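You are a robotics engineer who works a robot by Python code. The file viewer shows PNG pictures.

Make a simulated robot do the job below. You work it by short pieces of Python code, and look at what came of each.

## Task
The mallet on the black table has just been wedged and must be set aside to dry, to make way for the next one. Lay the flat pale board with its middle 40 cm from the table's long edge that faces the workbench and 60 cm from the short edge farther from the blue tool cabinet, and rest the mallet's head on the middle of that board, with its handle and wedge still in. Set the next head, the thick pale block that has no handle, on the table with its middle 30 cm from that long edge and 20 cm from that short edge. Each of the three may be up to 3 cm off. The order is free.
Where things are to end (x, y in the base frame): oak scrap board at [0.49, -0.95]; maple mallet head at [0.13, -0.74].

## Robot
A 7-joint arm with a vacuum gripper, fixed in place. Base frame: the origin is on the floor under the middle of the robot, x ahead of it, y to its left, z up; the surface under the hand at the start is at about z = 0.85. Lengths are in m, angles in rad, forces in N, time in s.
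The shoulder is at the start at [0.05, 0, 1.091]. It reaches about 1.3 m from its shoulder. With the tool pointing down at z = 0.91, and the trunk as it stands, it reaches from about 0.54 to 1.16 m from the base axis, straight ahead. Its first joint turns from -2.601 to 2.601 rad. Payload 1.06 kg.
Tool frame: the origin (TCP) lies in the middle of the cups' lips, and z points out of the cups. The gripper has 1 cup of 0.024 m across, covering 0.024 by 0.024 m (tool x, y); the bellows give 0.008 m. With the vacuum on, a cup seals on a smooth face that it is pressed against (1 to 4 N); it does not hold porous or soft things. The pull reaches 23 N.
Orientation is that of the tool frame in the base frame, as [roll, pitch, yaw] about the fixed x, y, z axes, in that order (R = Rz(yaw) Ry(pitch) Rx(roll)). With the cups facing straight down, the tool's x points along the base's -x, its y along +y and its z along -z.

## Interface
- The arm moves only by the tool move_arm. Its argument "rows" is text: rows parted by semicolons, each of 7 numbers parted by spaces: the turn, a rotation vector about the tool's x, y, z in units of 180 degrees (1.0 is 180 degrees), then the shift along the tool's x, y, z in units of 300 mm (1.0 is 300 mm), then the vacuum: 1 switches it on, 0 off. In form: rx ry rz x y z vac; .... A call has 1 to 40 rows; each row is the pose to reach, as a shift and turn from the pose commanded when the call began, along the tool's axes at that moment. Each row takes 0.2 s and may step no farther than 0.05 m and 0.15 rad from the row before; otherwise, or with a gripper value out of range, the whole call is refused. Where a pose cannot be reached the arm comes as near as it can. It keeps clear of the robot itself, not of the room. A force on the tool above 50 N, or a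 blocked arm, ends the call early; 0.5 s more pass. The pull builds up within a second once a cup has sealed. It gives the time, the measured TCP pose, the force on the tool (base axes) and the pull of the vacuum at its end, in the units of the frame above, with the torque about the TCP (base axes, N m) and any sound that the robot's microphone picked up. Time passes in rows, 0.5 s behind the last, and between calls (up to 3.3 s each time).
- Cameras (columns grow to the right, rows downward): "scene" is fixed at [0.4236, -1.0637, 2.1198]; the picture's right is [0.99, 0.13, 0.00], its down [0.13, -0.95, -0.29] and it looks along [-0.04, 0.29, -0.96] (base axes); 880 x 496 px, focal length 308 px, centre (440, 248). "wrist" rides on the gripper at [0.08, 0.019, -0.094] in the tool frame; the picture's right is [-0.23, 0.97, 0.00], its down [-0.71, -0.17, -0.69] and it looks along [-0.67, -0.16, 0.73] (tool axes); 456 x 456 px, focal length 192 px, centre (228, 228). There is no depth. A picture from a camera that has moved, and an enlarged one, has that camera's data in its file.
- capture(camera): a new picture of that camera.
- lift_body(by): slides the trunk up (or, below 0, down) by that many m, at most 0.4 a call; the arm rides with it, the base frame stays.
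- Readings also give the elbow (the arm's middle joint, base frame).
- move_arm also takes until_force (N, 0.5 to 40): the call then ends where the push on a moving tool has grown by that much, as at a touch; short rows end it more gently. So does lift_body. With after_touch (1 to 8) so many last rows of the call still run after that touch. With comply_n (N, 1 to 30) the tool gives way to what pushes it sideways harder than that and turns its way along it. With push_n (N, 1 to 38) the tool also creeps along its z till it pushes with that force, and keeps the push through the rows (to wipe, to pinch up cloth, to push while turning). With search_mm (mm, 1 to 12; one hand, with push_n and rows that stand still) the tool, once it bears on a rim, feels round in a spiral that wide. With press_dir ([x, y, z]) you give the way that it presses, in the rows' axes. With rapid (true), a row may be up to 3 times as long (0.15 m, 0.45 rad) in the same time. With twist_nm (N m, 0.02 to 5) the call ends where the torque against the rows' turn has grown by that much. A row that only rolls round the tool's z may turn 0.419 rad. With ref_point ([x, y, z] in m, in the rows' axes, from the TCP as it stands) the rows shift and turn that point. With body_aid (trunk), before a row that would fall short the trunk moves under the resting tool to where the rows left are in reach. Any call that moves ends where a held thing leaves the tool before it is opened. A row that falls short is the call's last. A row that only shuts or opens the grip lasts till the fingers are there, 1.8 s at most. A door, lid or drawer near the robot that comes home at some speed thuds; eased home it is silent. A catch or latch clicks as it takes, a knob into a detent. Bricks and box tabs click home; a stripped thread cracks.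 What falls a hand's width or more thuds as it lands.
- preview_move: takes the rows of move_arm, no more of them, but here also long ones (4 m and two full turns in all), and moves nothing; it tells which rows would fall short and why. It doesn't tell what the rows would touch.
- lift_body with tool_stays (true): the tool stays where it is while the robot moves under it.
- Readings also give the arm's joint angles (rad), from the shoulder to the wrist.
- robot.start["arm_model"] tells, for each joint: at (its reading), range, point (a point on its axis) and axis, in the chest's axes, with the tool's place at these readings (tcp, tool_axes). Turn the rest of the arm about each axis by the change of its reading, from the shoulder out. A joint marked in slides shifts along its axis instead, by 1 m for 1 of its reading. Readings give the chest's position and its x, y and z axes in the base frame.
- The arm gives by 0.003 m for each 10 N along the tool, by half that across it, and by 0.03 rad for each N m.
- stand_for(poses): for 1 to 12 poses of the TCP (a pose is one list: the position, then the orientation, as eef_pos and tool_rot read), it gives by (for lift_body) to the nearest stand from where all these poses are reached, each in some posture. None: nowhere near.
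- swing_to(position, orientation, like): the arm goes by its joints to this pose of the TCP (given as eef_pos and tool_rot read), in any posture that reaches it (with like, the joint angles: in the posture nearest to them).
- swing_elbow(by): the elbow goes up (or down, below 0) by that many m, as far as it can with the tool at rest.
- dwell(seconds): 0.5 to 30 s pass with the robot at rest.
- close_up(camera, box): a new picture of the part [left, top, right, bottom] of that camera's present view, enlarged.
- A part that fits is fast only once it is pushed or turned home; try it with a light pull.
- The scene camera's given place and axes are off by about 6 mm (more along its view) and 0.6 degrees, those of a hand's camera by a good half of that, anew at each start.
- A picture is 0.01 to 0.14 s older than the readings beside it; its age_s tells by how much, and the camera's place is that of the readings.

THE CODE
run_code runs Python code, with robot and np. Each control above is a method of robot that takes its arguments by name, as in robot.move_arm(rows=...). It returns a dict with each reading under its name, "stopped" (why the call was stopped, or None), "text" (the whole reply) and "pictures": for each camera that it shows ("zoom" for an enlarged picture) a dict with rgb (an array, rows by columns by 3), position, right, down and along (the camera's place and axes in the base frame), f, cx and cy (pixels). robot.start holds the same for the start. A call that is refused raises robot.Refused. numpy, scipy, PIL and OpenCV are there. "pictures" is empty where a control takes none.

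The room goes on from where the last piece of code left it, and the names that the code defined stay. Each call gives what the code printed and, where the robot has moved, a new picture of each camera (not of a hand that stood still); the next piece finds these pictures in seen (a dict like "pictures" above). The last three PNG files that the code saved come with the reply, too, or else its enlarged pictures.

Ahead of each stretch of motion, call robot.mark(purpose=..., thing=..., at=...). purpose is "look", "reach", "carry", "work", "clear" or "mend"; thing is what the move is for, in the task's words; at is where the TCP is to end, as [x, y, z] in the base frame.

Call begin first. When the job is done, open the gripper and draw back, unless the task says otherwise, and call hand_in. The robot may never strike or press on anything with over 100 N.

Request:
begin()

```text
The code runs in /workdir/runs/start0.
time: 0.0
eef_pos: [0.4898, -0.5631, 1.1115]
tool_rot: [3.14, 0.0, -3.14]
ft_force: [-0.3, 0.1, 0.1]
moment: [0.02, 0.01, 0.0]
pull: 0.2
joint angles: [0.906, 1.862, 0.147, 0.12, 0.0, -1.862, -0.908]
elbow: [0.4337, -0.4859, 1.2741]
trunk travel left (down, up): [-0.586, 0.124]
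chest position: [0.0009, -0.0001, 1.0921]
chest axes: [[1.0, 0.0002, 0.0], [-0.0002, 1.0, 0.0001], [0.0, -0.0001, 1.0]]
at 0 s; pictures: scene, wrist
```

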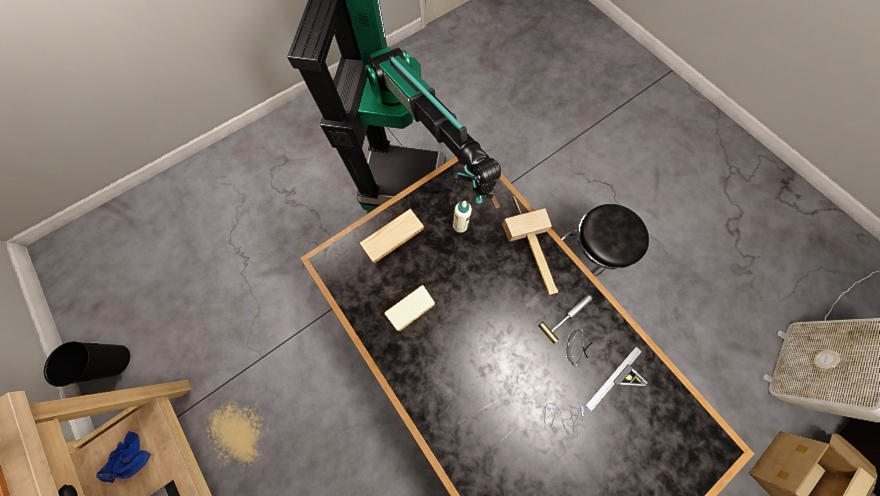

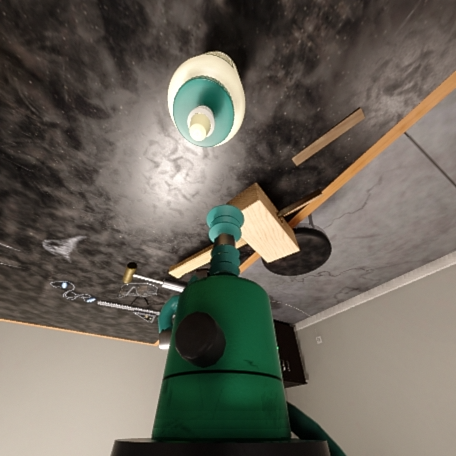

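```python
print(robot.start.keys())
print(robot.start['arm_model'])
for k,v in robot.start['pictures'].items():
    print(k,{a:b for a,b in v.items() if a!='rgb'})
from PIL import Image
z1=robot.close_up(camera='scene',box=[470,180,600,310])
z2=robot.close_up(camera='scene',box=[340,200,470,340])
z3=robot.close_up(camera='wrist',box=[160,160,340,300])
for z in (z1,z2,z3):
    print({a:(b if a!='rgb' else b.shape) for a,b in z['pictures']['zoom'].items()})
```

```text
dict_keys(['stopped', 'text', 'time', 'eef_pos', 'tool_rot', 'ft_force', 'moment', 'pull', 'joint angles', 'elbow', 'trunk travel left (down, up)', 'chest position', 'chest axes', 'pictures', 'arm_model'])
{'at': [0.90652, 1.86174, 0.14573, 0.12113, 0.0, -1.86174, -0.9067], 'range': [[-2.56563, 2.56563], [0.66323, 2.40855], [0.0, 0.31416], [0.0, 0.31416], [-2.86234, 2.86234], [-2.00713, 2.00713], [-3.00197, 3.00197]], 'point': [[0.05, 0.0, -0.1299], [0.05, 0.0001, 0.0001], [0.3487, -0.3814, 0.1451], [0.4321, -0.4879, 0.1856], [0.4321, -0.4879, 0.1856], [0.4911, -0.5633, 0.2143], [0.4911, -0.5633, 0.1493]], 'axis': [[0.0, -0.0001, -1.0], [-0.7874, -0.6165, 0.0001], [0.5906, -0.7543, 0.2868], [0.5906, -0.7543, 0.2868], [0.5906, -0.7543, 0.2868], [-0.7874, -0.6165, 0.0001], [-0.0001, 0.0, -1.0]], 'slides': [False, False, True, True, False, False, False], 'tcp': [0.4911, -0.5633, 0.0213], 'tool_axes': [[-1.0, -0.0001, 0.0001], [-0.0001, 1.0, 0.0], [-0.0001, 0.0, -1.0]]}
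scene {'position': array([ 0.4236, -1.0637,  2.1198]), 'right': array([0.991, 0.134, 0.   ]), 'down': array([ 0.1281, -0.9476, -0.2927]), 'along': array([-0.0392,  0.29  , -0.9562]), 'f': 307.9, 'cx': 440.0, 'cy': 248.0, 'age_s': 0.04}
wrist {'position': array([ 0.4094, -0.5443,  1.206 ]), 'right': array([2.351e-01, 9.719e-01, 9.000e-04]), 'down': array([ 0.7076, -0.1717,  0.6854]), 'along': array([ 0.6664, -0.1605, -0.7281]), 'f': 192.1, 'cx': 228.0, 'cy': 228.0, 'age_s': 0.045}
{'position': array([ 0.4236, -1.0637,  2.1198]), 'right': array([0.991, 0.134, 0.   ]), 'down': array([ 0.1281, -0.9476, -0.2927]), 'along': array([-0.0392,  0.29  , -0.9562]), 'f': 1174.8, 'cx': 77.5, 'cy': 259.4, 'age_s': 0.04, 'rgb': (496, 880, 3)}
{'position': array([ 0.4236, -1.0637,  2.1198]), 'right': array([0.991, 0.134, 0.   ]), 'down': array([ 0.1281, -0.9476, -0.2927]), 'along': array([-0.0392,  0.29  , -0.9562]), 'f': 1090.9, 'cx': 564.0, 'cy': 170.1, 'age_s': 0.04, 'rgb': (496, 880, 3)}
{'position': array([ 0.4094, -0.5443,  1.206 ]), 'right': array([2.351e-01, 9.719e-01, 9.000e-04]), 'down': array([ 0.7076, -0.1717,  0.6854]), 'along': array([ 0.6664, -0.1605, -0.7281]), 'f': 486.7, 'cx': 172.3, 'cy': 222.9, 'age_s': 0.045, 'rgb': (456, 456, 3)}
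at 0 s; pictures: 002_zoom.png, 003_zoom.png, 004_zoom.png
```

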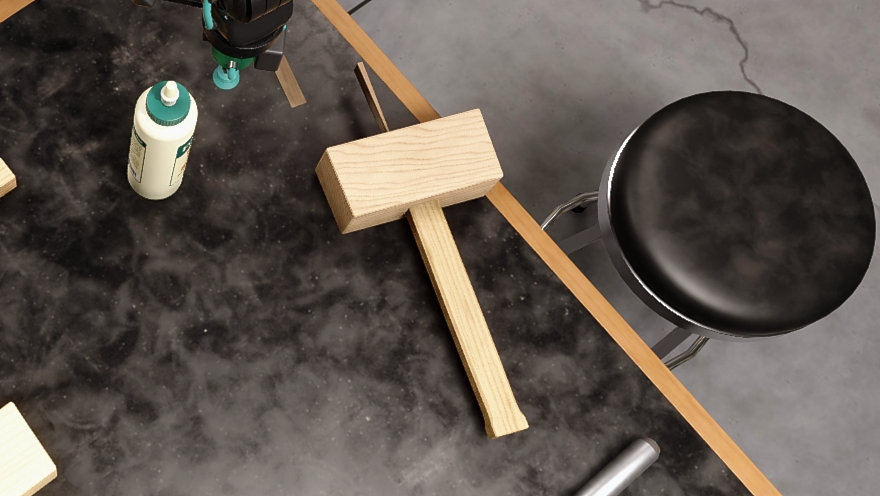

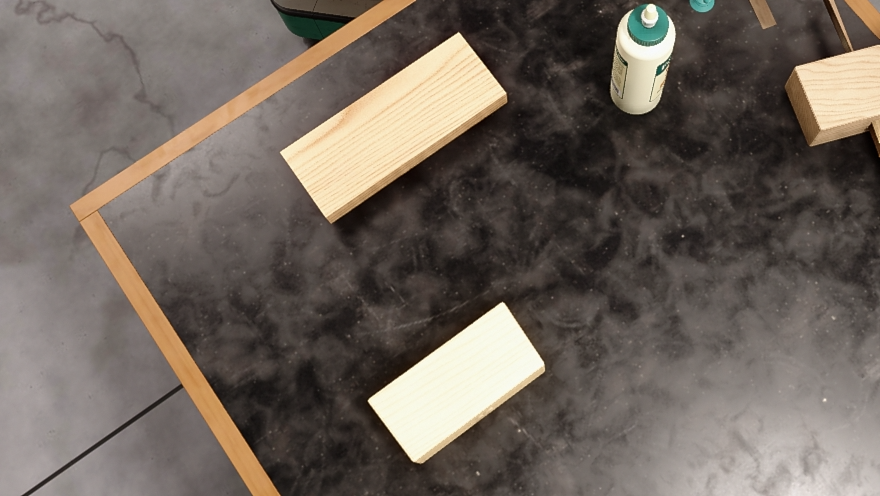

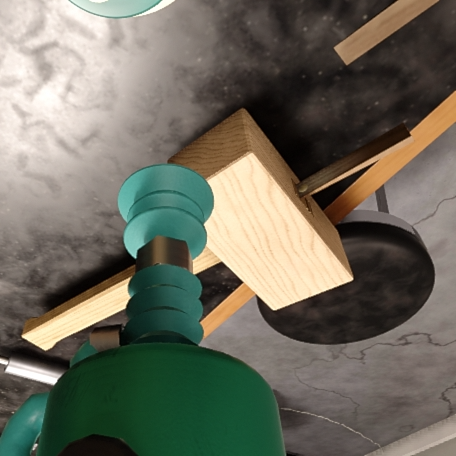

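```python
za=robot.close_up(camera='scene',box=[352,195,435,278])['pictures']['zoom']
zb=robot.close_up(camera='scene',box=[368,267,451,350])['pictures']['zoom']
zc=robot.close_up(camera='scene',box=[485,180,568,263])['pictures']['zoom']
zw=z3['pictures']['zoom']
zm=z1['pictures']['zoom']
S=robot.start['pictures']['scene']; W=robot.start['pictures']['wrist']
def ray(c,u,v):
    d=np.array(c['right'])*(u-c['cx'])/c['f']+np.array(c['down'])*(v-c['cy'])/c['f']+np.array(c['along'])
    return np.array(c['position']),d/np.linalg.norm(d)
def onz(c,u,v,z):
    o,d=ray(c,u,v); return o+d*(z-o[2])/d[2]
def proj(c,p):
    q=np.array(p)-c['position']; 
    return np.array([c['cx']+c['f']*q@c['right']/(q@c['along']),c['cy']+c['f']*q@c['down']/(q@c['along'])])
def tri(*obs):
    A=np.zeros((3,3));b=np.zeros(3)
    rs=[ray(*o) for o in obs]
    for o,d in rs:
        M=np.eye(3)-np.outer(d,d);A+=M;b+=M@o
    p=np.linalg.solve(A,b)
    return p,[np.linalg.norm(np.cross(p-o,d)) for o,d in rs]
np.set_printoptions(precision=4,suppress=True)
for uv in [(302,259),(754,453),(459,495),(480,146)]:
    print(uv,onz(S,*uv,0.85))
```

```text
(302, 259) [-0.2053 -0.8061  0.85  ]
(754, 453) [ 1.5893 -1.289   0.85  ]
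(459, 495) [ 0.5566 -1.5562  0.85  ]
(480, 146) [ 0.4932 -0.1455  0.85  ]
at 0 s; pictures: 005_zoom.png, 006_zoom.png, 007_zoom.png
```

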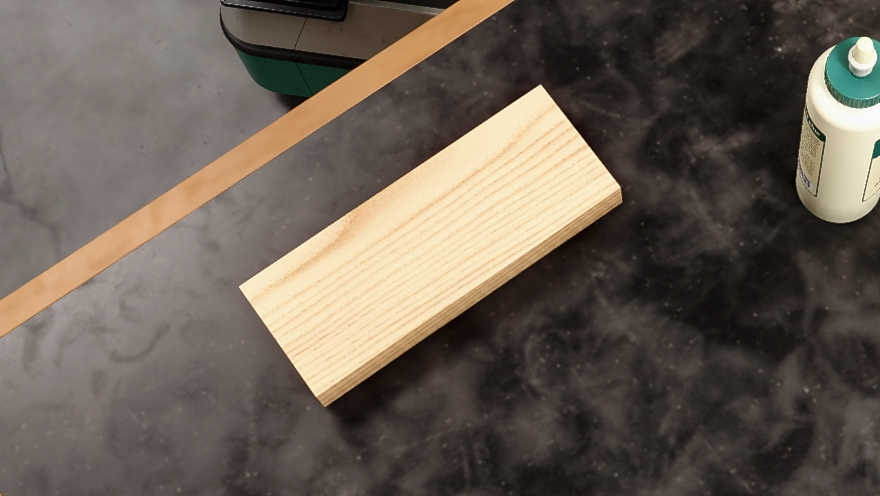

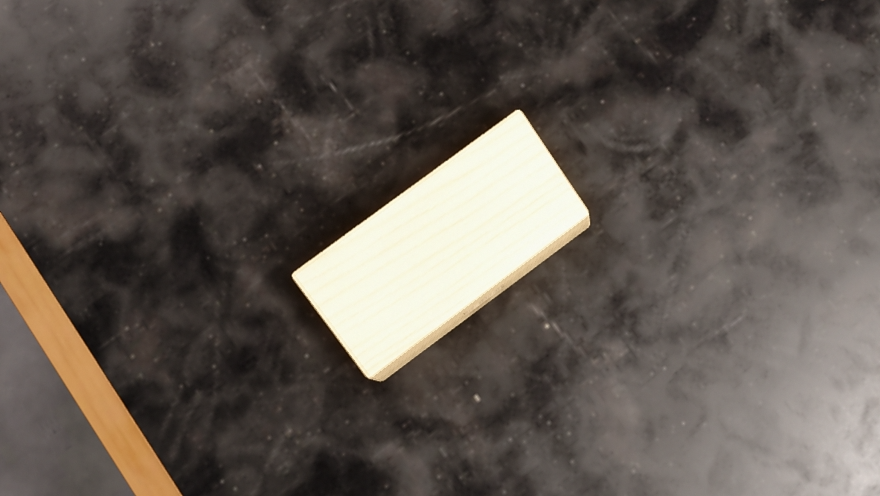

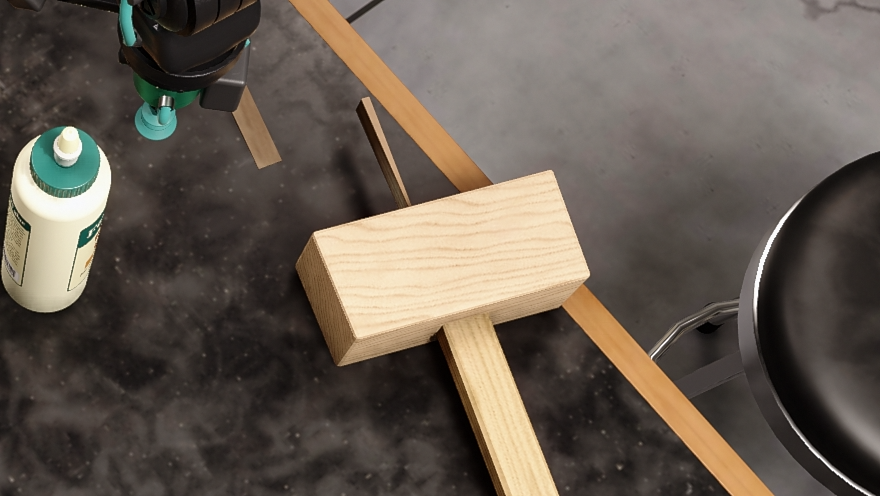

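```python
for n,a,b in [('A',(314,233),(250,152)),('B',(552,170),(353,280)),('C',(590,274),(274,310)),("A'",(296,266),(244,108)),('wedge tip top',(369,97),(411,135)),('spare1',(259,168),(334,47)),('spare2',(281,161),(346,65))]:
    print(n,tri((zc,*a),(zw,*b)))
print('handle end',tri((zm,527,427),(zw,47,350)),tri((zm,495,437),(zw,22,335)))
print('cup',proj(zc,robot.start['eef_pos']),proj(zw,robot.start['eef_pos']))
def height(c,top,bot,z0=0.85):
    p=onz(c,*bot,z0)
    hs=np.linspace(0,0.12,241)
    e=[np.linalg.norm(proj(c,p+[0,0,h])-top) for h in hs]
    return hs[np.argmin(e)],min(e)
print('board',height(za,(621,187),(622,202)),height(za,(321,396),(326,407)))
print('block',height(zb,(589,213),(590,225)),height(zb,(368,378),(381,381)))
print('head',height(zc,(314,233),(296,266)),height(zc,(356,338),(338,365)))
def rect(c,pts,z):
    P=np.array([onz(c,*p,z) for p in pts]); print(P,'centre',P.mean(0))
    for i in range(4):
        d=P[(i+1)%4]-P[i]; print('  ',np.linalg.norm(d).round(4),np.degrees(np.arctan2(d[1],d[0])).round(1))
    return P
Pb=rect(za,[(239,287),(541,85),(621,187),(321,396)],0.872)
Pk=rect(zb,[(291,275),(519,108),(590,213),(368,379)],0.91)
Ph=rect(zc,[(314,233),(552,170),(590,274),(356,338)],0.91)
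print(onz(zm,511,432,0.89),onz(zm,425,203,0.89))
print('bottle',onz(zc,45,290,0.85),tri((zc,69,132),(W,199,130)))
```

```text
A (array([ 0.6293, -0.5345,  0.9072]), [np.float64(0.0036171031685840196), np.float64(0.003617103168584225)])
B (array([ 0.7972, -0.4602,  0.9064]), [np.float64(0.000761751299535414), np.float64(0.0007617512995354026)])
C (array([ 0.826 , -0.5375,  0.9074]), [np.float64(0.001129235345369647), np.float64(0.001129235345369657)])
A' (array([ 0.6296, -0.5331,  0.8425]), [np.float64(0.002465498699897718), np.float64(0.002465498699897612)])
wedge tip top (array([ 0.67  , -0.4033,  0.8693]), [np.float64(0.0035195204183644663), np.float64(0.0035195204183642356)])
spare1 (array([ 0.5963, -0.4567,  0.838 ]), [np.float64(0.0034748532523758376), np.float64(0.0034748532523757895)])
spare2 (array([ 0.6129, -0.4481,  0.8381]), [np.float64(0.0027445983992523035), np.float64(0.0027445983992521114)])
handle end (array([ 0.8666, -0.8086,  0.8876]), [np.float64(0.0008596820710455057), np.float64(0.0008596820710457682)]) (array([ 0.8331, -0.8242,  0.8867]), [np.float64(0.00013188647685598892), np.float64(0.00013188647685590692)])
cup [143.6984 122.5001] [174.4163 204.8477]
board (np.float64(0.0305), np.float64(1.10522549906007)) (np.float64(0.025500000000000002), np.float64(3.2557522871073217))
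block (np.float64(0.067), np.float64(0.7258209528069841)) (np.float64(0.065), np.float64(0.5356912924330322))
head (np.float64(0.064), np.float64(0.3723106361198645)) (np.float64(0.059500000000000004), np.float64(0.544294804404027))
[[ 0.0312 -0.7091  0.872 ]
 [ 0.2192 -0.5256  0.872 ]
 [ 0.2897 -0.5972  0.872 ]
 [ 0.1049 -0.78    0.872 ]] centre [ 0.1612 -0.653   0.872 ]
   0.2626 44.3
   0.1005 -45.5
   0.2599 -135.3
   0.1023 136.1
[[ 0.1971 -0.9855  0.91  ]
 [ 0.3267 -0.8582  0.91  ]
 [ 0.383  -0.9203  0.91  ]
 [ 0.2577 -1.0428  0.91  ]] centre [ 0.2911 -0.9517  0.91  ]
   0.1817 44.5
   0.0838 -47.8
   0.1752 -135.6
   0.0834 136.6
[[ 0.6311 -0.5325  0.91  ]
 [ 0.7964 -0.4611  0.91  ]
 [ 0.8256 -0.5375  0.91  ]
 [ 0.6657 -0.6071  0.91  ]] centre [ 0.7297 -0.5345  0.91  ]
   0.18 23.3
   0.0818 -69.0
   0.1744 -156.5
   0.0823 114.9
[ 0.8486 -0.8173  0.89  ] [ 0.747 -0.574  0.89 ]
bottle [ 0.4484 -0.5778  0.85  ] (array([ 0.4425, -0.5667,  1.0902]), [np.float64(0.0042151891058086945), np.float64(0.004215189105808484)])
at 0 s; pictures: none, as the robot has not moved
```

```python
zd=robot.close_up(camera='scene',box=[430,280,680,450])['pictures']['zoom']
ze=robot.close_up(camera='wrist',box=[255,175,335,255])['pictures']['zoom']
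zf=robot.close_up(camera='scene',box=[280,0,560,260])['pictures']['zoom']
```

```text
at 0 s; pictures: 008_zoom.png, 009_zoom.png, 010_zoom.png
```

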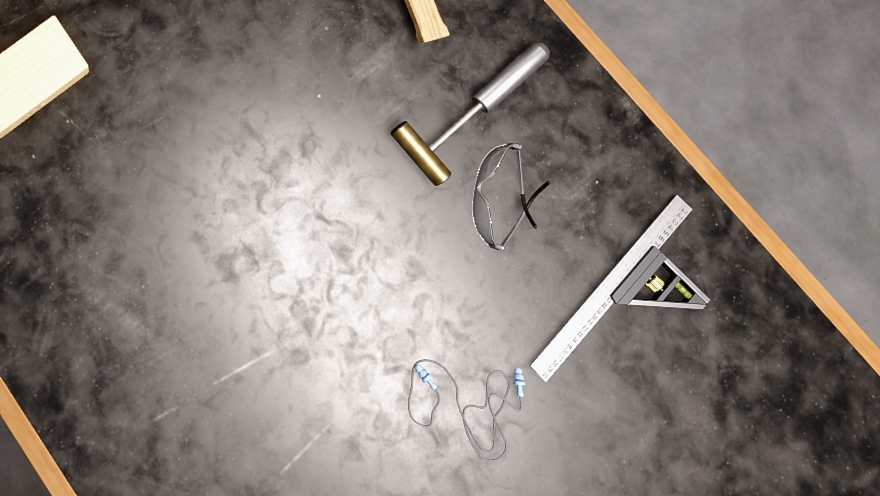

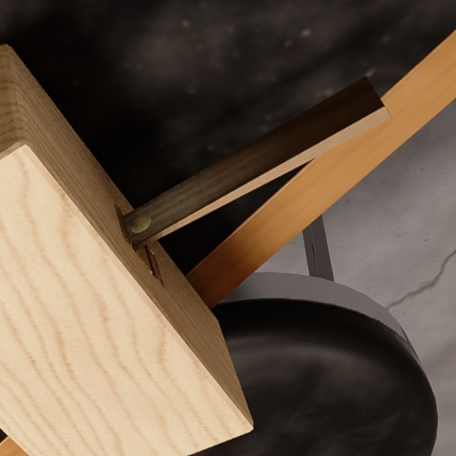

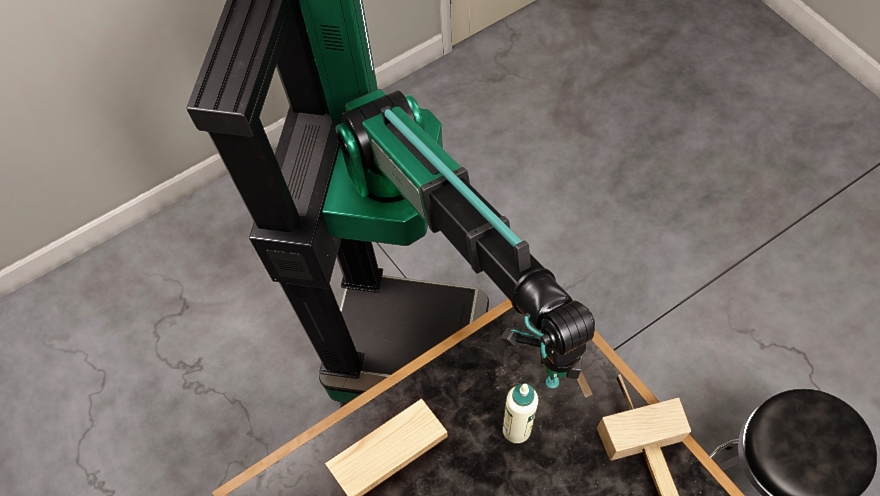

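```python
from scipy.spatial.transform import Rotation as Rot
from math import comb
R0=np.diag([-1.,1.,-1.])
st={'p':np.array(robot.start['eef_pos']),'yaw':0.0}
def Rz(a): return Rot.from_euler('z',a).as_matrix()
def bez(P,n=400):
    P=np.array(P,float);k=len(P)-1;t=np.linspace(0,1,n)[:,None]
    return sum(comb(k,i)*t**i*(1-t)**(k-i)*P[i] for i in range(k+1))
def plan(ctrl,vac,dyaw=0.0,step=0.045,ramp=3,yawwin=(0,1)):
    C=bez([st['p']]+list(ctrl)); s=np.r_[0,np.cumsum(np.linalg.norm(np.diff(C,axis=0),axis=1))]; L=s[-1]
    for n in range(2,41):
        i=np.arange(n); w=np.sin(np.pi/2*np.minimum(1,np.minimum(i+.5,n-i-.5)/ramp)); w=w/w.sum()*L
        if w.max()<=step: break
    ss=np.cumsum(w); Rc=Rz(st['yaw'])@R0; rows=[];pts=[]
    for x in ss:
        p=np.array([np.interp(x,s,C[:,j]) for j in range(3)]); pts.append(p)
        f=np.clip((x/L-yawwin[0])/(yawwin[1]-yawwin[0]),0,1); f=f*f*(3-2*f)
        r=Rc.T@np.array([0,0,dyaw*f])/np.pi; d=Rc.T@(p-st['p'])/0.3
        rows.append(' '.join('%.5f'%v for v in [*r,*d])+' %d'%vac)
    return '; '.join(rows),np.array(pts)
def go(rows,dyaw=0.0,**k):
    r=robot.move_arm(rows=rows,**k); st['p']=np.array(r['eef_pos']); st['yaw']+=dyaw; print(r['text']); return r
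robot.mark(purpose='reach',thing='flat pale board',at=[0.147,-0.660,0.877])
r=robot.lift_body(by=0.11); print(r['text']); st['p']=np.array(r['eef_pos'])
rows,pts=plan([[0.147,-0.660,1.2],[0.147,-0.660,0.95]],0)
pv=robot.preview_move(rows=rows); print(pv['text'])
if r['stopped'] is None:
    r=go(rows)
```

```text
time: 1.9
eef_pos: [0.4905, -0.5635, 1.2225]
tool_rot: [3.14, 0.0, -3.14]
ft_force: [0.2, -1.0, -1.9]
moment: [0.02, 0.01, -0.01]
pull: 0.1
joint angles: [0.908, 1.862, 0.147, 0.12, 0.0, -1.862, -0.908]
elbow: [0.4328, -0.488, 1.3843]
trunk travel left (down, up): [-0.696, 0.014]
chest position: [-0.0002, -0.0002, 1.1996]
chest axes: [[1.0, 0.0, 0.0001], [0.0, 1.0, 0.0], [-0.0001, 0.0, 1.0]]
every row is in reach
time: 5.0
eef_pos: [0.1473, -0.6583, 0.9492]
tool_rot: [3.14, 0.0, -3.14]
ft_force: [0.7, 0.0, -1.2]
moment: [0.01, -0.02, -0.02]
pull: 0.1
joint angles: [1.422, 1.487, 0.105, 0.084, 0.0, -1.487, -1.424]
elbow: [0.1339, -0.5596, 1.1541]
joints allow a turn about the tool's z of: [4.363, -1.571]
trunk travel left (down, up): [-0.696, 0.014]
chest position: [-0.0001, -0.0002, 1.1997]
chest axes: [[1.0, 0.0, 0.0], [0.0, 1.0, 0.0001], [0.0, -0.0001, 1.0]]
at 5 s; pictures: scene, wrist
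```

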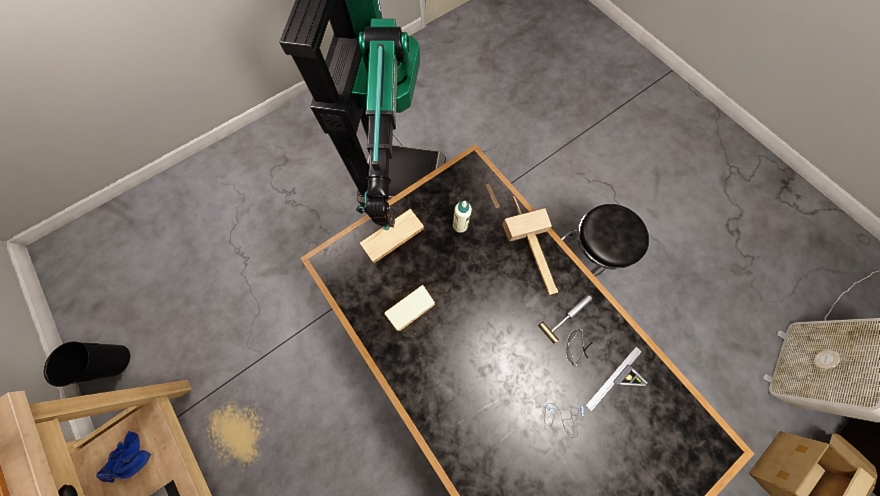

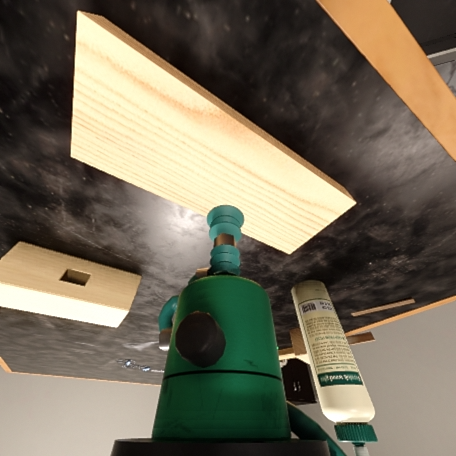

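```python
W1=seen['wrist']
wp=[(77,11),(356,203),(290,254),(71,156)]
sp=[(239,287),(541,85),(621,187),(321,396)]
for a,b in zip(sp,wp): print(tri((za,*a),(W1,*b)))
for z in (0.87,0.878): rect(W1,wp,z)
zg=robot.close_up(camera='scene',box=[352,195,435,278])['pictures']['zoom']
print(proj(zg,st['p']),proj(W1,st['p']))
```

```text
(array([ 0.036 , -0.7143,  0.8904]), [np.float64(0.0009452711003640093), np.float64(0.0009452711003639945)])
(array([ 0.2202, -0.5299,  0.873 ]), [np.float64(0.0036010319708517373), np.float64(0.003601031970851619)])
(array([ 0.2898, -0.6024,  0.8759]), [np.float64(0.003489890574004605), np.float64(0.0034898905740046865)])
(array([ 0.1045, -0.7836,  0.8827]), [np.float64(0.003345542121227499), np.float64(0.0033455421212275197)])
[[ 0.0307 -0.7245  0.87  ]
 [ 0.2221 -0.5322  0.87  ]
 [ 0.2957 -0.6047  0.87  ]
 [ 0.1042 -0.7968  0.87  ]] centre [ 0.1632 -0.6646  0.87  ]
   0.2713 45.1
   0.1032 -44.6
   0.2712 -134.9
   0.1031 135.5
[[ 0.0324 -0.7206  0.878 ]
 [ 0.215  -0.5372  0.878 ]
 [ 0.2851 -0.6063  0.878 ]
 [ 0.1025 -0.7896  0.878 ]] centre [ 0.1588 -0.6634  0.878 ]
   0.2588 45.1
   0.0985 -44.6
   0.2587 -134.9
   0.0983 135.5
[394.222  203.2725] [229.5881 220.5732]
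at 5 s; pictures: 015_zoom.png
```

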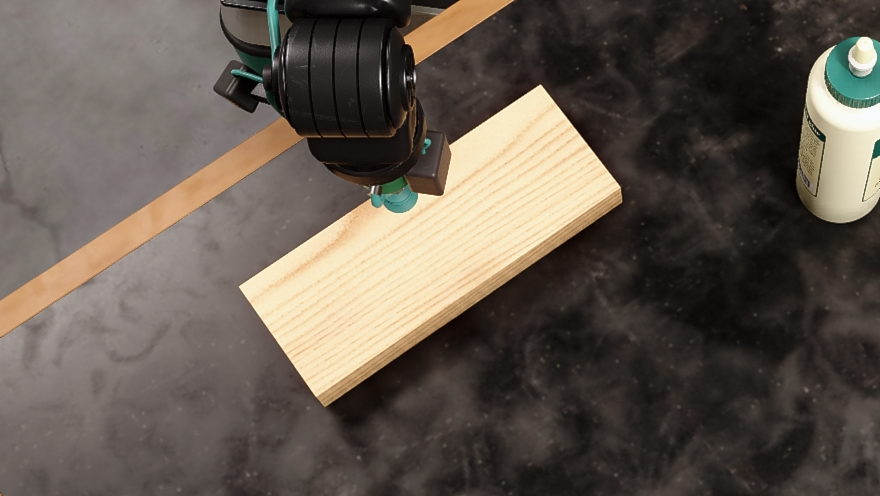

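```python
def down(d,vac,n=None):
    n=n or max(2,int(np.ceil(d/0.005)))
    return '; '.join('0 0 0 0 0 %.5f %d'%(d*(i+1)/n/0.3,vac) for i in range(n))
robot.mark(purpose='reach',thing='flat pale board',at=[0.159,-0.660,0.876])
rows,pts=plan([[0.159,-0.660,0.925],[0.159,-0.660,0.892]],0,step=0.025,ramp=2)
r=go(rows)
r=go(down(0.035,1),until_force=3.0)
```

```text
time: 6.2
eef_pos: [0.1595, -0.6619, 0.8922]
tool_rot: [3.14, 0.0, -3.14]
ft_force: [-0.4, 0.3, 0.6]
moment: [-0.03, -0.03, -0.03]
pull: 0.0
joint angles: [1.407, 1.403, 0.11, 0.089, 0.0, -1.403, -1.407]
elbow: [0.145, -0.5667, 1.1048]
joints allow a turn about the tool's z of: [4.363, -1.571]
trunk travel left (down, up): [-0.696, 0.014]
chest position: [-0.0002, -0.0002, 1.1997]
chest axes: [[1.0, 0.0, 0.0001], [0.0, 1.0, 0.0001], [-0.0001, -0.0001, 1.0]]
time: 7.5
eef_pos: [0.1585, -0.6619, 0.8802]
tool_rot: [3.14, 0.0, -3.14]
ft_force: [-0.1, -0.3, -0.6]
moment: [-0.04, 0.0, -0.01]
pull: 22.7
joint angles: [1.407, 1.386, 0.112, 0.091, 0.0, -1.386, -1.407]
elbow: [0.1448, -0.5623, 1.0925]
joints allow a turn about the tool's z of: [4.363, -1.571]
trunk travel left (down, up): [-0.695, 0.015]
chest position: [-0.0001, -0.0004, 1.1996]
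chest axes: [[1.0, 0.0, 0.0], [0.0, 1.0, 0.0002], [0.0, -0.0002, 1.0]]
stopped in row 4: the force on the tool changed by as much as was asked; the commanded pose now lies on the row's line, as far along as the tool got
at 7 s; pictures: scene, wrist
```

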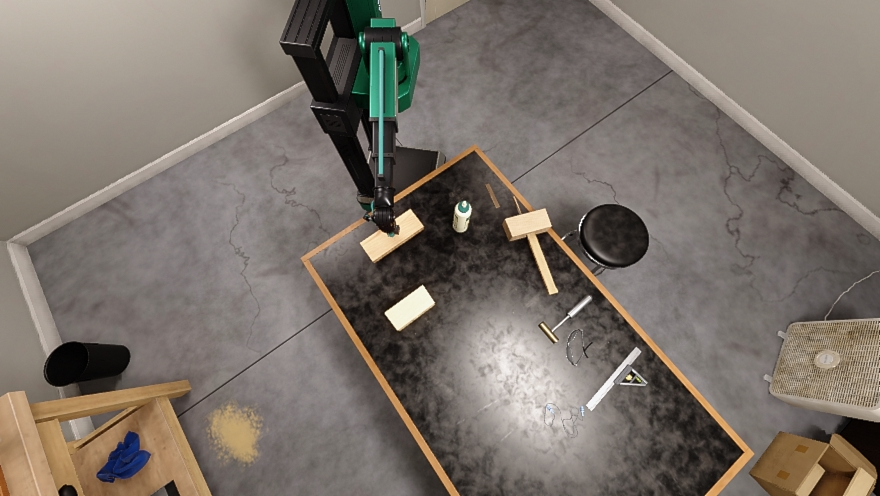

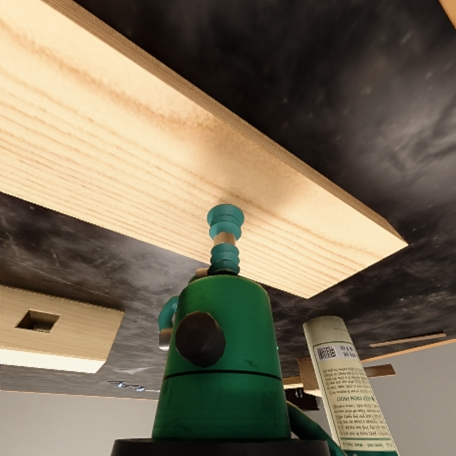

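```python
print('bottle base',onz(W1,309,288,0.85))
U=np.array([0.7126,-0.7016]);V=np.array([0.7016,0.7126]);O=np.array([-0.2053,-0.8061])
p=st['p'];g=np.array([0.49,-0.951])
rows,pts=plan([[p[0],p[1],1.0],[p[0],p[1],1.03],[*g,1.05],[*g,1.02],[*g,0.893]],1,step=0.038,ramp=4)
ok=True
for q in pts:
    u=(q[:2]-O)@U
    gap_h=max(0.414-(u+0.05),(u-0.05)-0.50); gap_v=q[2]-0.03-0.917
    print(q,round(gap_h,3),round(gap_v,3)); ok&=max(gap_h,gap_v)>0.03
pv=robot.preview_move(rows=rows);print(pv['text'],ok)
if ok and 'every row' in pv['text']:
    robot.mark(purpose='carry',thing='flat pale board',at=[0.49,-0.951,0.88])
    r=go(rows)
```

```text
bottle base [ 0.4377 -0.5666  0.85  ]
[ 0.1585 -0.6619  0.8875] 0.206 -0.06
[ 0.1589 -0.6622  0.9082] 0.205 -0.039
[ 0.1628 -0.6656  0.9386] 0.2 -0.008
[ 0.1774 -0.6784  0.9691] 0.181 0.022
[ 0.2008 -0.6988  0.9895] 0.15 0.043
[ 0.2271 -0.7217  1.0023] 0.115 0.055
[ 0.2544 -0.7456  1.0108] 0.079 0.064
[ 0.2822 -0.7698  1.0165] 0.042 0.069
[ 0.3101 -0.7941  1.02  ] 0.005 0.073
[ 0.3382 -0.8186  1.0216] -0.032 0.075
[ 0.3663 -0.8431  1.0213] -0.069 0.074
[ 0.3943 -0.8675  1.0187] -0.08 0.072
[ 0.422  -0.8917  1.013 ] -0.043 0.066
[ 0.4489 -0.9151  1.0023] -0.007 0.055
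[ 0.4725 -0.9358  0.9827] 0.024 0.036
[ 0.4863 -0.9478  0.9516] 0.042 0.005
[ 0.4897 -0.9507  0.921 ] 0.047 -0.026
[ 0.49   -0.951   0.9003] 0.047 -0.047
[ 0.49  -0.951  0.893] 0.047 -0.054
every row is in reach True
time: 12.2
eef_pos: [0.4912, -0.9513, 0.8955]
tool_rot: [3.14, 0.0, -3.14]
ft_force: [-0.2, 0.2, -6.3]
moment: [0.01, 0.03, -0.01]
pull: 22.8
joint angles: [1.136, 1.466, 0.297, 0.278, 0.0, -1.466, -1.136]
elbow: [0.4514, -0.8581, 1.1014]
joints allow a turn about the tool's z of: [4.014, -1.745]
trunk travel left (down, up): [-0.695, 0.015]
chest position: [0.0001, -0.0006, 1.1996]
chest axes: [[1.0, 0.0, -0.0002], [0.0, 1.0, 0.0005], [0.0002, -0.0005, 1.0]]
at 12 s; pictures: scene, wrist
```

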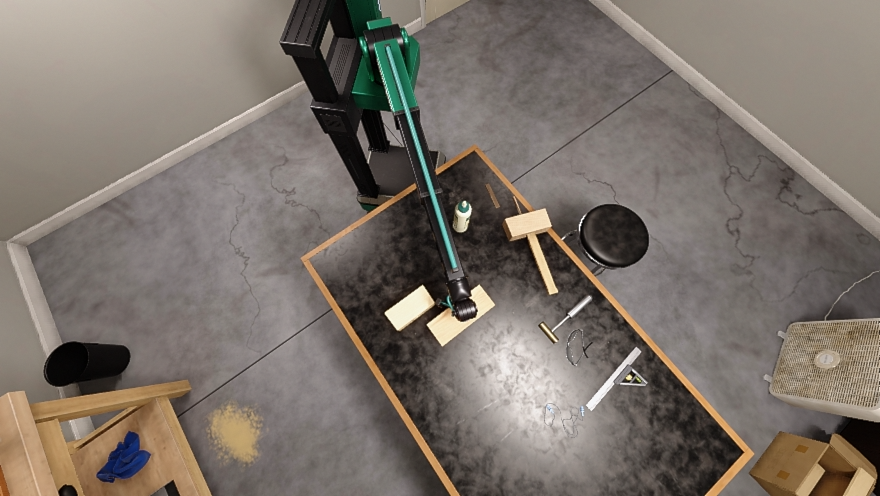

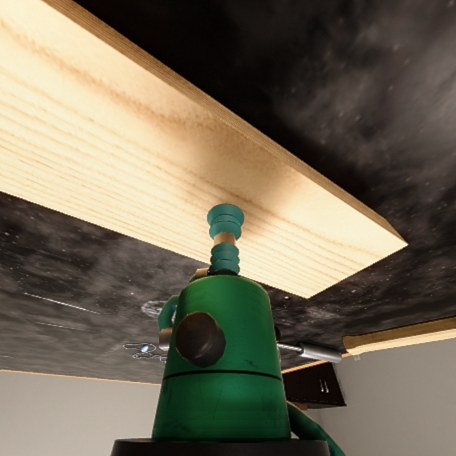

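```python
r=go(down(0.026,1),until_force=6.0)
zh=robot.close_up(camera='scene',box=[485,190,590,300])['pictures']['zoom']
zi=robot.close_up(camera='scene',box=[420,275,503,358])['pictures']['zoom']
```

```text
time: 13.9
eef_pos: [0.4915, -0.9516, 0.8817]
tool_rot: [3.14, 0.0, -3.14]
ft_force: [0.5, 0.8, -4.2]
moment: [0.0, 0.02, 0.01]
pull: 22.5
joint angles: [1.136, 1.452, 0.297, 0.279, 0.0, -1.452, -1.136]
elbow: [0.4515, -0.858, 1.0872]
joints allow a turn about the tool's z of: [4.014, -1.745]
trunk travel left (down, up): [-0.695, 0.015]
chest position: [0.0, -0.0005, 1.1996]
chest axes: [[1.0, 0.0, -0.0001], [0.0, 1.0, 0.0004], [0.0001, -0.0004, 1.0]]
stopped in row 6: the force on the tool changed by as much as was asked; the commanded pose now lies on the row's line, as far along as the tool got
at 14 s; pictures: scene, wrist, 023_zoom.png, 024_zoom.png
```

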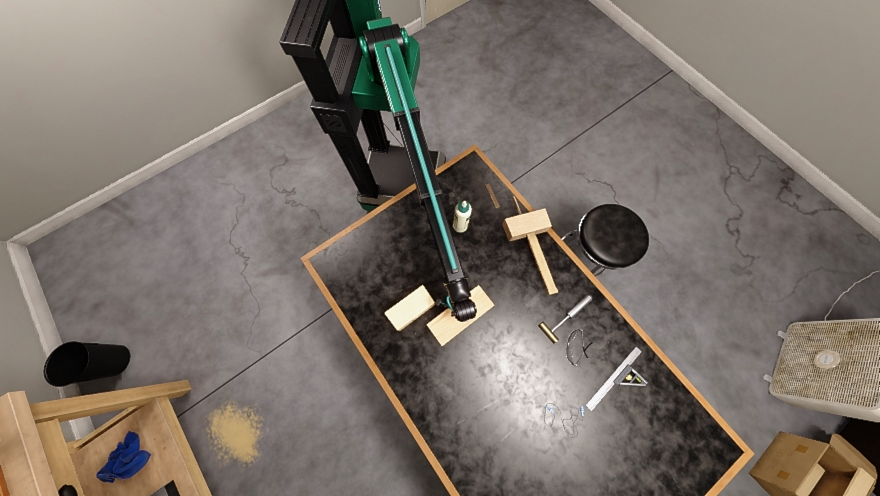

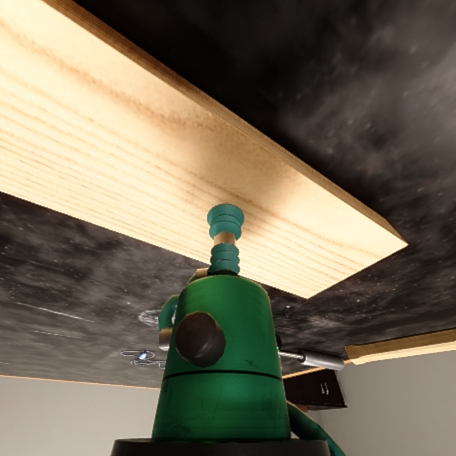

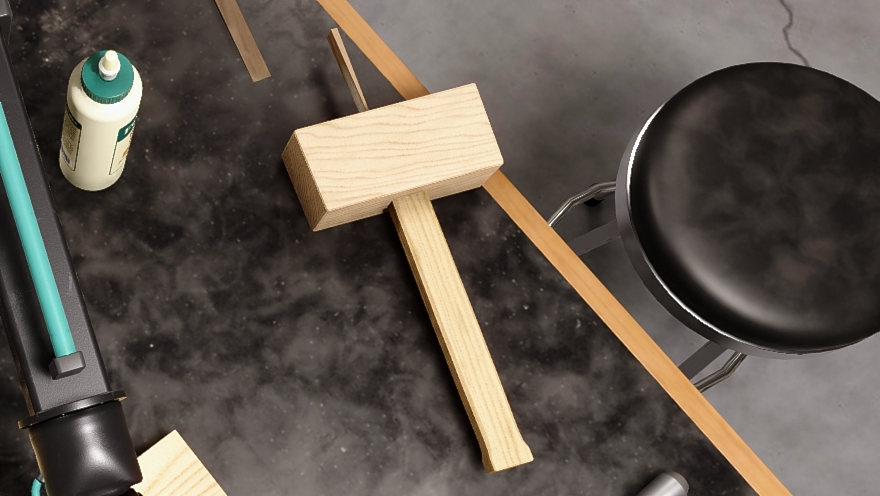

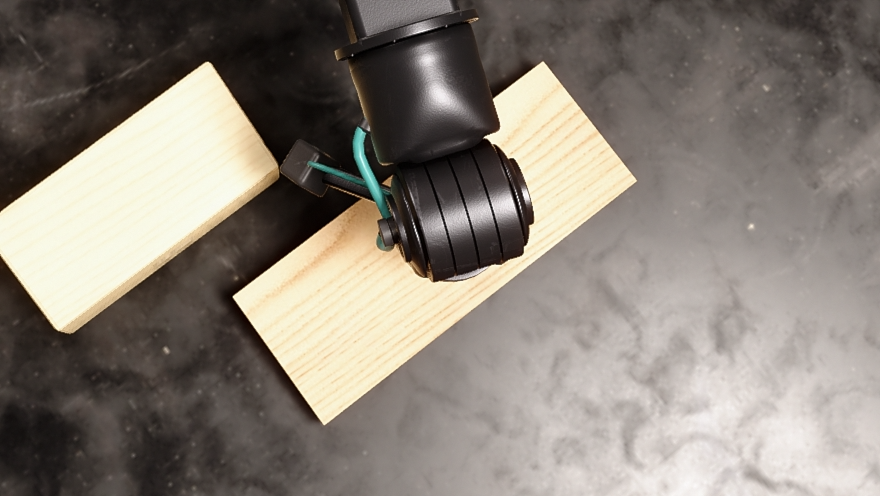

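```python
Pb2=rect(zi,[(233,297),(543,61),(637,181),(324,425)],0.88)
robot.mark(purpose='clear',thing='flat pale board',at=[0.4915,-0.9516,0.882])
r=go('0 0 0 0 0 0 0')
if r['pull']<2:
    p=st['p'];g=[0.7345,-0.561]
    rows,pts=plan([[p[0],p[1],1.09],[*g,1.11],[*g,0.96]],0)
    pv=robot.preview_move(rows=rows);print(pv['text'])
    sh=np.array([0.05,0,1.2]);bt=np.array([0.44,-0.568,1.09]);dm=9
    for q in pts:
        d=q+[0,0,0.193]-sh;d/=np.linalg.norm(d);dm=min(dm,np.linalg.norm(np.cross(bt-sh,d)))
    print('boom axis to bottle tip',dm)
    if dm>0.09:
        robot.mark(purpose='reach',thing='mallet',at=[0.7345,-0.561,0.914])
        r=go(rows)
```

```text
[[ 0.3639 -1.0056  0.88  ]
 [ 0.5498 -0.8232  0.88  ]
 [ 0.6198 -0.8951  0.88  ]
 [ 0.4335 -1.0767  0.88  ]] centre [ 0.4917 -0.9501  0.88  ]
   0.2605 44.4
   0.1004 -45.8
   0.2602 -135.7
   0.0995 134.4
time: 15.3
eef_pos: [0.4915, -0.9519, 0.8813]
tool_rot: [3.14, 0.0, -3.14]
ft_force: [0.1, 0.4, -0.1]
mean force: [0.12, -0.15, -0.8]
moment: [-0.02, -0.02, 0.0]
pull: 0.0
joint angles: [1.136, 1.452, 0.297, 0.279, 0.0, -1.452, -1.136]
elbow: [0.449, -0.8621, 1.0866]
joints allow a turn about the tool's z of: [4.014, -1.745]
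trunk travel left (down, up): [-0.695, 0.015]
chest position: [-0.0001, -0.0003, 1.1997]
chest axes: [[1.0, 0.0, 0.0], [0.0, 1.0, 0.0001], [0.0, -0.0001, 1.0]]
every row is in reach
boom axis to bottle tip 0.11995098149201237
time: 18.9
eef_pos: [0.7345, -0.5595, 0.9591]
tool_rot: [3.14, 0.0, -3.14]
ft_force: [0.1, 0.3, -0.9]
moment: [0.01, 0.02, -0.01]
pull: 0.1
joint angles: [0.686, 1.517, 0.211, 0.195, 0.0, -1.518, -0.686]
elbow: [0.6557, -0.4981, 1.1558]
joints allow a turn about the tool's z of: [3.665, -2.269]
trunk travel left (down, up): [-0.695, 0.015]
chest position: [-0.0001, -0.0002, 1.1997]
chest axes: [[1.0, 0.0, 0.0], [0.0, 1.0, 0.0001], [0.0, -0.0001, 1.0]]
at 19 s; pictures: scene, wrist
```

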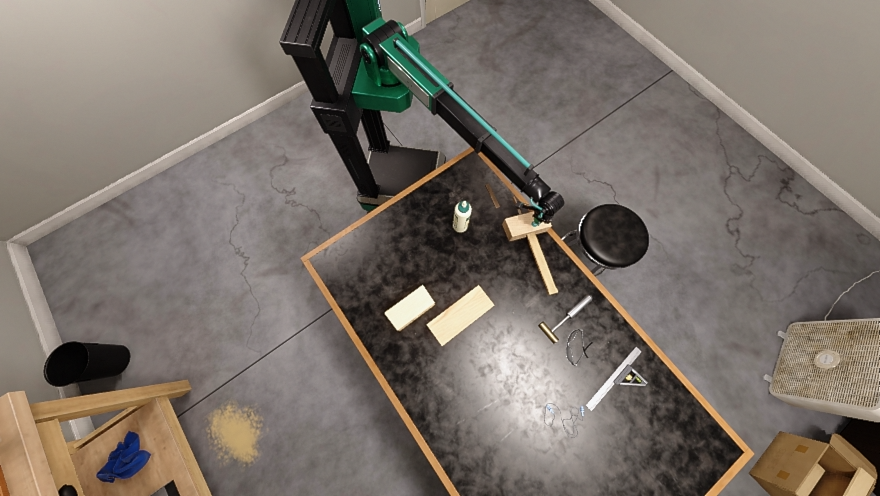

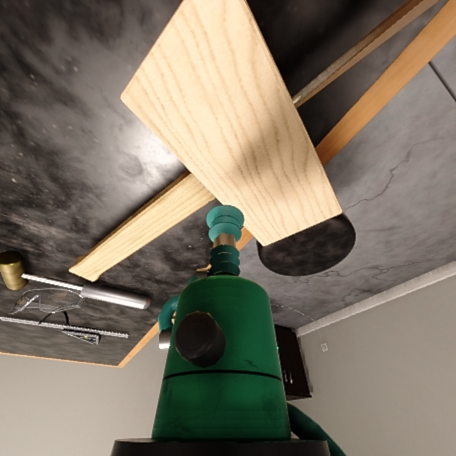

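```python
W2=seen['wrist']
zj=robot.close_up(camera='scene',box=[490,185,573,268])['pictures']['zoom']
zk=robot.close_up(camera='wrist',box=[185,180,265,260])['pictures']['zoom']
print('cup proj',proj(zj,st['p']),proj(zk,st['p']),proj(W2,st['p']))
for z in (0.91,0.915,0.92):
    D_,C_,B_=[onz(W2,*q,z) for q in [(120,97),(263,247),(343,212)]]
    e=(C_-D_)/np.linalg.norm(C_-D_);n=np.array([-e[1],e[0],0])
    print(z,D_,C_,B_,'len',np.linalg.norm(C_-D_),'w',(B_-D_)@n,'ang',np.degrees(np.arctan2(e[1],e[0])),'cup from edge',(st['p']-D_)@n,'along',(st['p']-(C_+D_)/2)@e)
Ph=rect(zc,[(314,233),(552,170),(590,274),(356,338)],0.915)
for q in [(392,203),(427,193),(481,441),(521,435),(493,471),(534,460)]: print(onz(zh,*q,0.895))
```

```text
cup proj [448.8938 231.215 ] [254.2642 241.1238] [229.6076 222.3031]
0.91 [ 0.6593 -0.6117  0.91  ] [ 0.8219 -0.5411  0.91  ] [ 0.7894 -0.4617  0.91  ] len 0.17722267893850466 w 0.08579893451479585 ang 23.481641300753033 cup from edge 0.017945005838581173 along 0.0011612808828156387
0.915 [ 0.6591 -0.6093  0.915 ] [ 0.816  -0.5411  0.915 ] [ 0.7846 -0.4645  0.915 ] len 0.17103473623813775 w 0.0828031616616255 ang 23.48164130075305 cup from edge 0.015593076320303776 along 0.003462366819303459
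0.92 [ 0.6589 -0.6068  0.92  ] [ 0.8101 -0.5411  0.92  ] [ 0.7799 -0.4672  0.92  ] len 0.16484679353777104 w 0.07980738880845521 ang 23.481641300753036 cup from edge 0.013241146802026382 along 0.005763452755791475
[[ 0.6302 -0.5347  0.915 ]
 [ 0.7949 -0.4636  0.915 ]
 [ 0.824  -0.5397  0.915 ]
 [ 0.6647 -0.609   0.915 ]] centre [ 0.7284 -0.5367  0.915 ]
   0.1793 23.3
   0.0814 -69.0
   0.1737 -156.5
   0.082 114.9
[ 0.7284 -0.5865  0.895 ]
[ 0.7604 -0.5722  0.895 ]
[ 0.8184 -0.8002  0.895 ]
[ 0.8534 -0.79    0.895 ]
[ 0.8298 -0.8255  0.895 ]
[ 0.8654 -0.8109  0.895 ]
at 19 s; pictures: 030_zoom.png, 031_zoom.png
```

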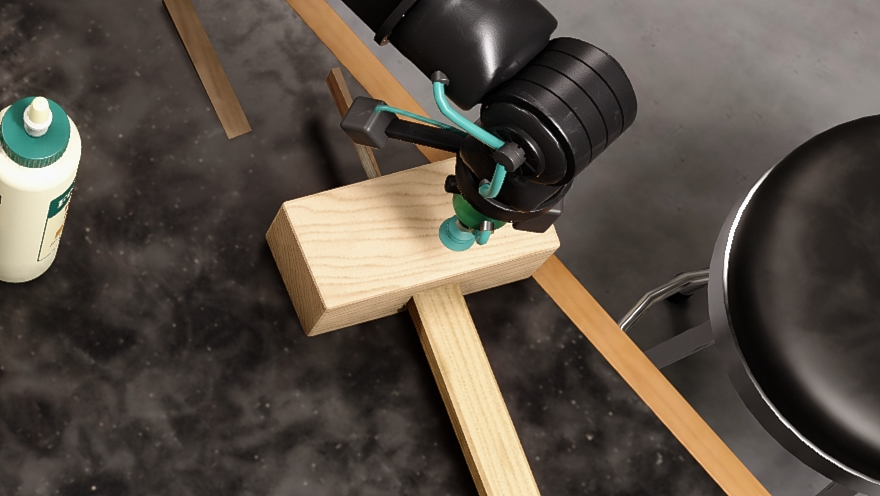

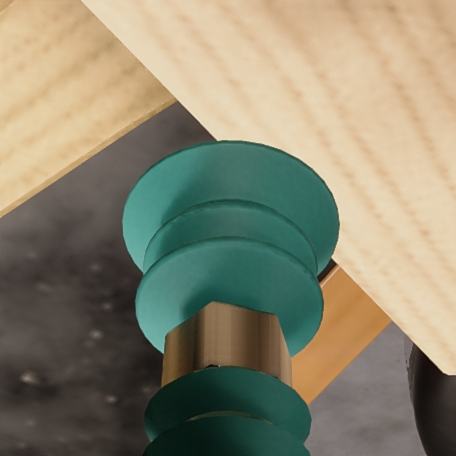

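```python
g=st['p']+0.002*n
robot.mark(purpose='reach',thing='mallet',at=[float(g[0]),float(g[1]),0.914])
rows,pts=plan([[g[0],g[1],0.945],[g[0],g[1],0.926]],0,step=0.018,ramp=2)
r=go(rows)
r=go(down(0.025,1),until_force=3.0)
zk=robot.close_up(camera='wrist',box=[150,150,300,300])['pictures']['zoom']
```

```text
time: 19.7
eef_pos: [0.7332, -0.5574, 0.9263]
tool_rot: [3.14, 0.0, -3.14]
ft_force: [0.1, 0.4, 0.1]
moment: [-0.01, 0.01, 0.04]
pull: 0.0
joint angles: [0.684, 1.48, 0.211, 0.195, 0.0, -1.48, -0.684]
elbow: [0.6554, -0.4951, 1.1272]
joints allow a turn about the tool's z of: [3.665, -2.269]
trunk travel left (down, up): [-0.695, 0.015]
chest position: [-0.0001, -0.0002, 1.1997]
chest axes: [[1.0, 0.0, 0.0], [0.0, 1.0, 0.0001], [0.0, -0.0001, 1.0]]
time: 20.9
eef_pos: [0.734, -0.558, 0.9161]
tool_rot: [3.14, 0.0, -3.14]
ft_force: [1.2, 0.3, 1.1]
moment: [-0.03, 0.03, 0.03]
pull: 23.1
joint angles: [0.684, 1.468, 0.211, 0.195, 0.0, -1.468, -0.684]
elbow: [0.6578, -0.4942, 1.1224]
joints allow a turn about the tool's z of: [3.665, -2.269]
trunk travel left (down, up): [-0.695, 0.015]
chest position: [-0.0002, -0.0, 1.1996]
chest axes: [[1.0, 0.0, 0.0001], [0.0, 1.0, -0.0001], [-0.0001, 0.0001, 1.0]]
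stopped in row 3: the force on the tool changed by as much as was asked; the commanded pose now lies on the row's line, as far along as the tool got
at 21 s; pictures: scene, wrist, 034_zoom.png
```

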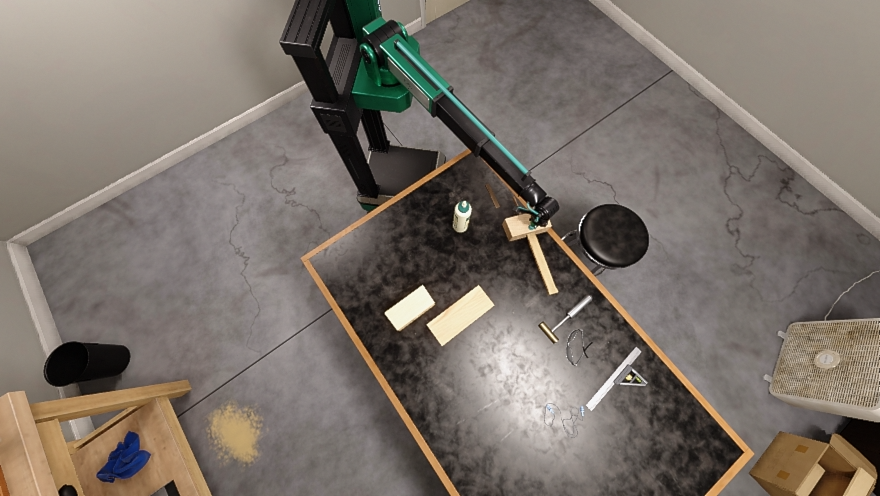

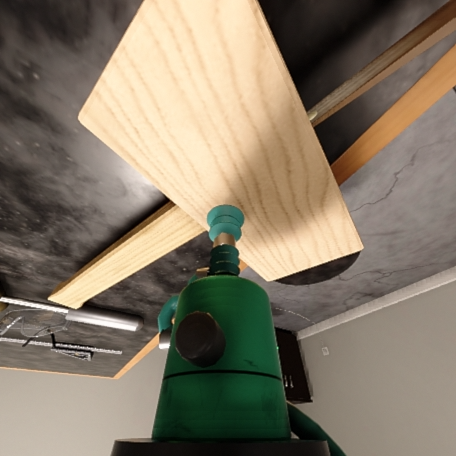

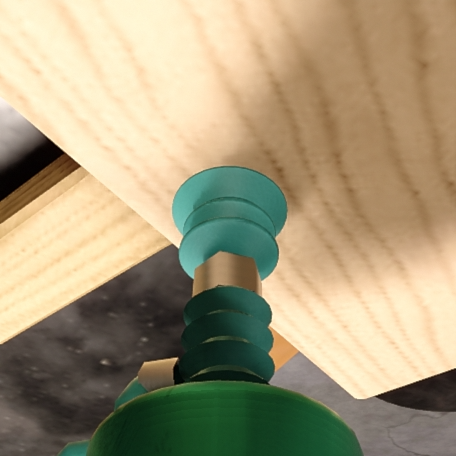

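```python
W3=seen['wrist'];pg=st['p'].copy()
dy=np.radians(21.3)
off=0.0235*np.array([np.cos(np.radians(-45.3)),np.sin(np.radians(-45.3))])
gm=np.array([0.4905,-0.951])+off
robot.mark(purpose='carry',thing='mallet',at=[float(gm[0]),float(gm[1]),0.946])
rows,pts=plan([pg+[0,0,0.025]],1,step=0.008,ramp=2)
r=go(rows)
```

```text
time: 22.2
eef_pos: [0.7338, -0.5584, 0.9417]
tool_rot: [3.14, 0.0, -3.14]
ft_force: [0.2, 0.6, -7.8]
moment: [-0.02, -0.01, 0.0]
pull: 22.6
joint angles: [0.684, 1.499, 0.209, 0.194, 0.0, -1.499, -0.684]
elbow: [0.6532, -0.4943, 1.1435]
joints allow a turn about the tool's z of: [3.665, -2.269]
trunk travel left (down, up): [-0.695, 0.015]
chest position: [-0.0, -0.0006, 1.2002]
chest axes: [[1.0, 0.0, -0.0005], [0.0, 1.0, 0.0004], [0.0005, -0.0004, 1.0]]
at 22 s; pictures: scene, wrist
```

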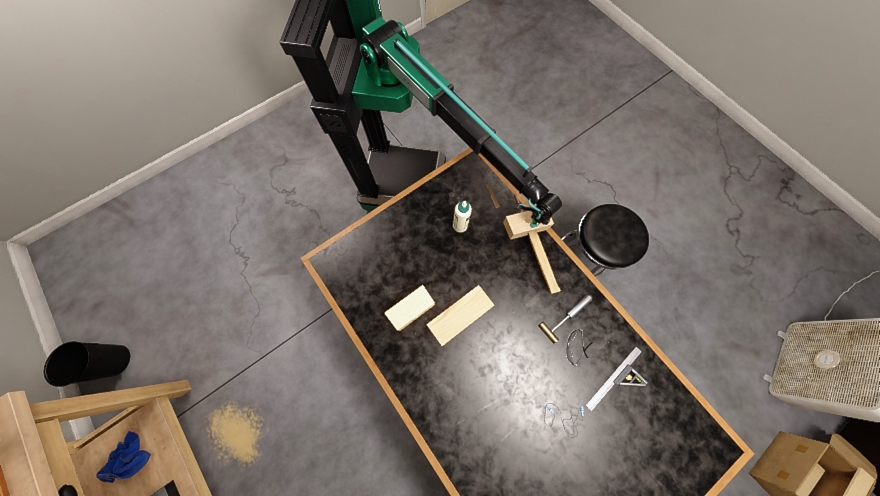

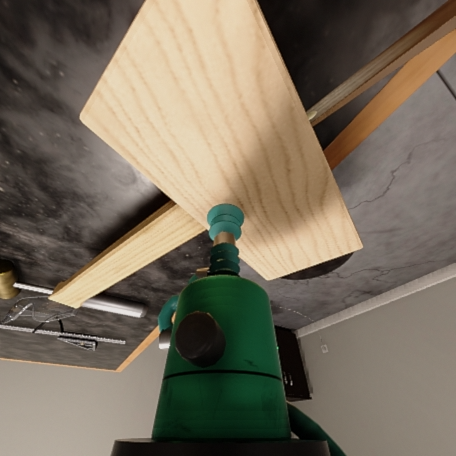

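```python
p=st['p']
rows,pts=plan([[p[0],p[1],1.075],[gm[0],gm[1],1.085],[gm[0],gm[1],0.960]],1,dyaw=dy,step=0.028,ramp=5,yawwin=(0.15,0.9))
loc=np.array([[0.625,-0.535],[0.66,-0.609],[0.665,-0.41]])-pg[:2]
dm=9;db=9
for q,row in zip(pts,rows.split(';')):
    a=-float(row.split()[2])*np.pi
    d=q+[0,0,0.193]-sh;d/=np.linalg.norm(d);dm=min(dm,np.linalg.norm(np.cross(bt-sh,d)))
    db=min(db,np.linalg.norm(q[:2]+loc@Rz(a)[:2,:2].T-bt[:2],axis=1).min())
pv=robot.preview_move(rows=rows);print(len(pts),pts[:,2].max(),dm,db,pv['text'])
if dm>0.1 and db>0.08 and 'every row' in pv['text']:
    r=go(rows,dyaw=dy)
    zi2=robot.close_up(camera='scene',box=[420,275,520,385])['pictures']['zoom']
```

```text
24 1.0479887674456225 0.13611337749061936 0.10634671072319368 every row is in reach
time: 28.1
eef_pos: [0.5058, -0.9661, 0.9605]
tool_rot: [-3.139, 0.003, -2.774]
ft_force: [1.1, -0.3, -7.7]
moment: [0.03, -0.04, -0.01]
pull: 22.5
joint angles: [1.129, 1.529, 0.3, 0.288, 0.0, -1.524, -1.497]
elbow: [0.4643, -0.8736, 1.1594]
joints allow a turn about the tool's z of: [4.363, -1.396]
trunk travel left (down, up): [-0.695, 0.015]
chest position: [-0.0002, -0.001, 1.2002]
chest axes: [[1.0, 0.0, -0.0003], [0.0, 1.0, 0.0007], [0.0003, -0.0007, 1.0]]
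at 28 s; pictures: scene, wrist, 040_zoom.png
```

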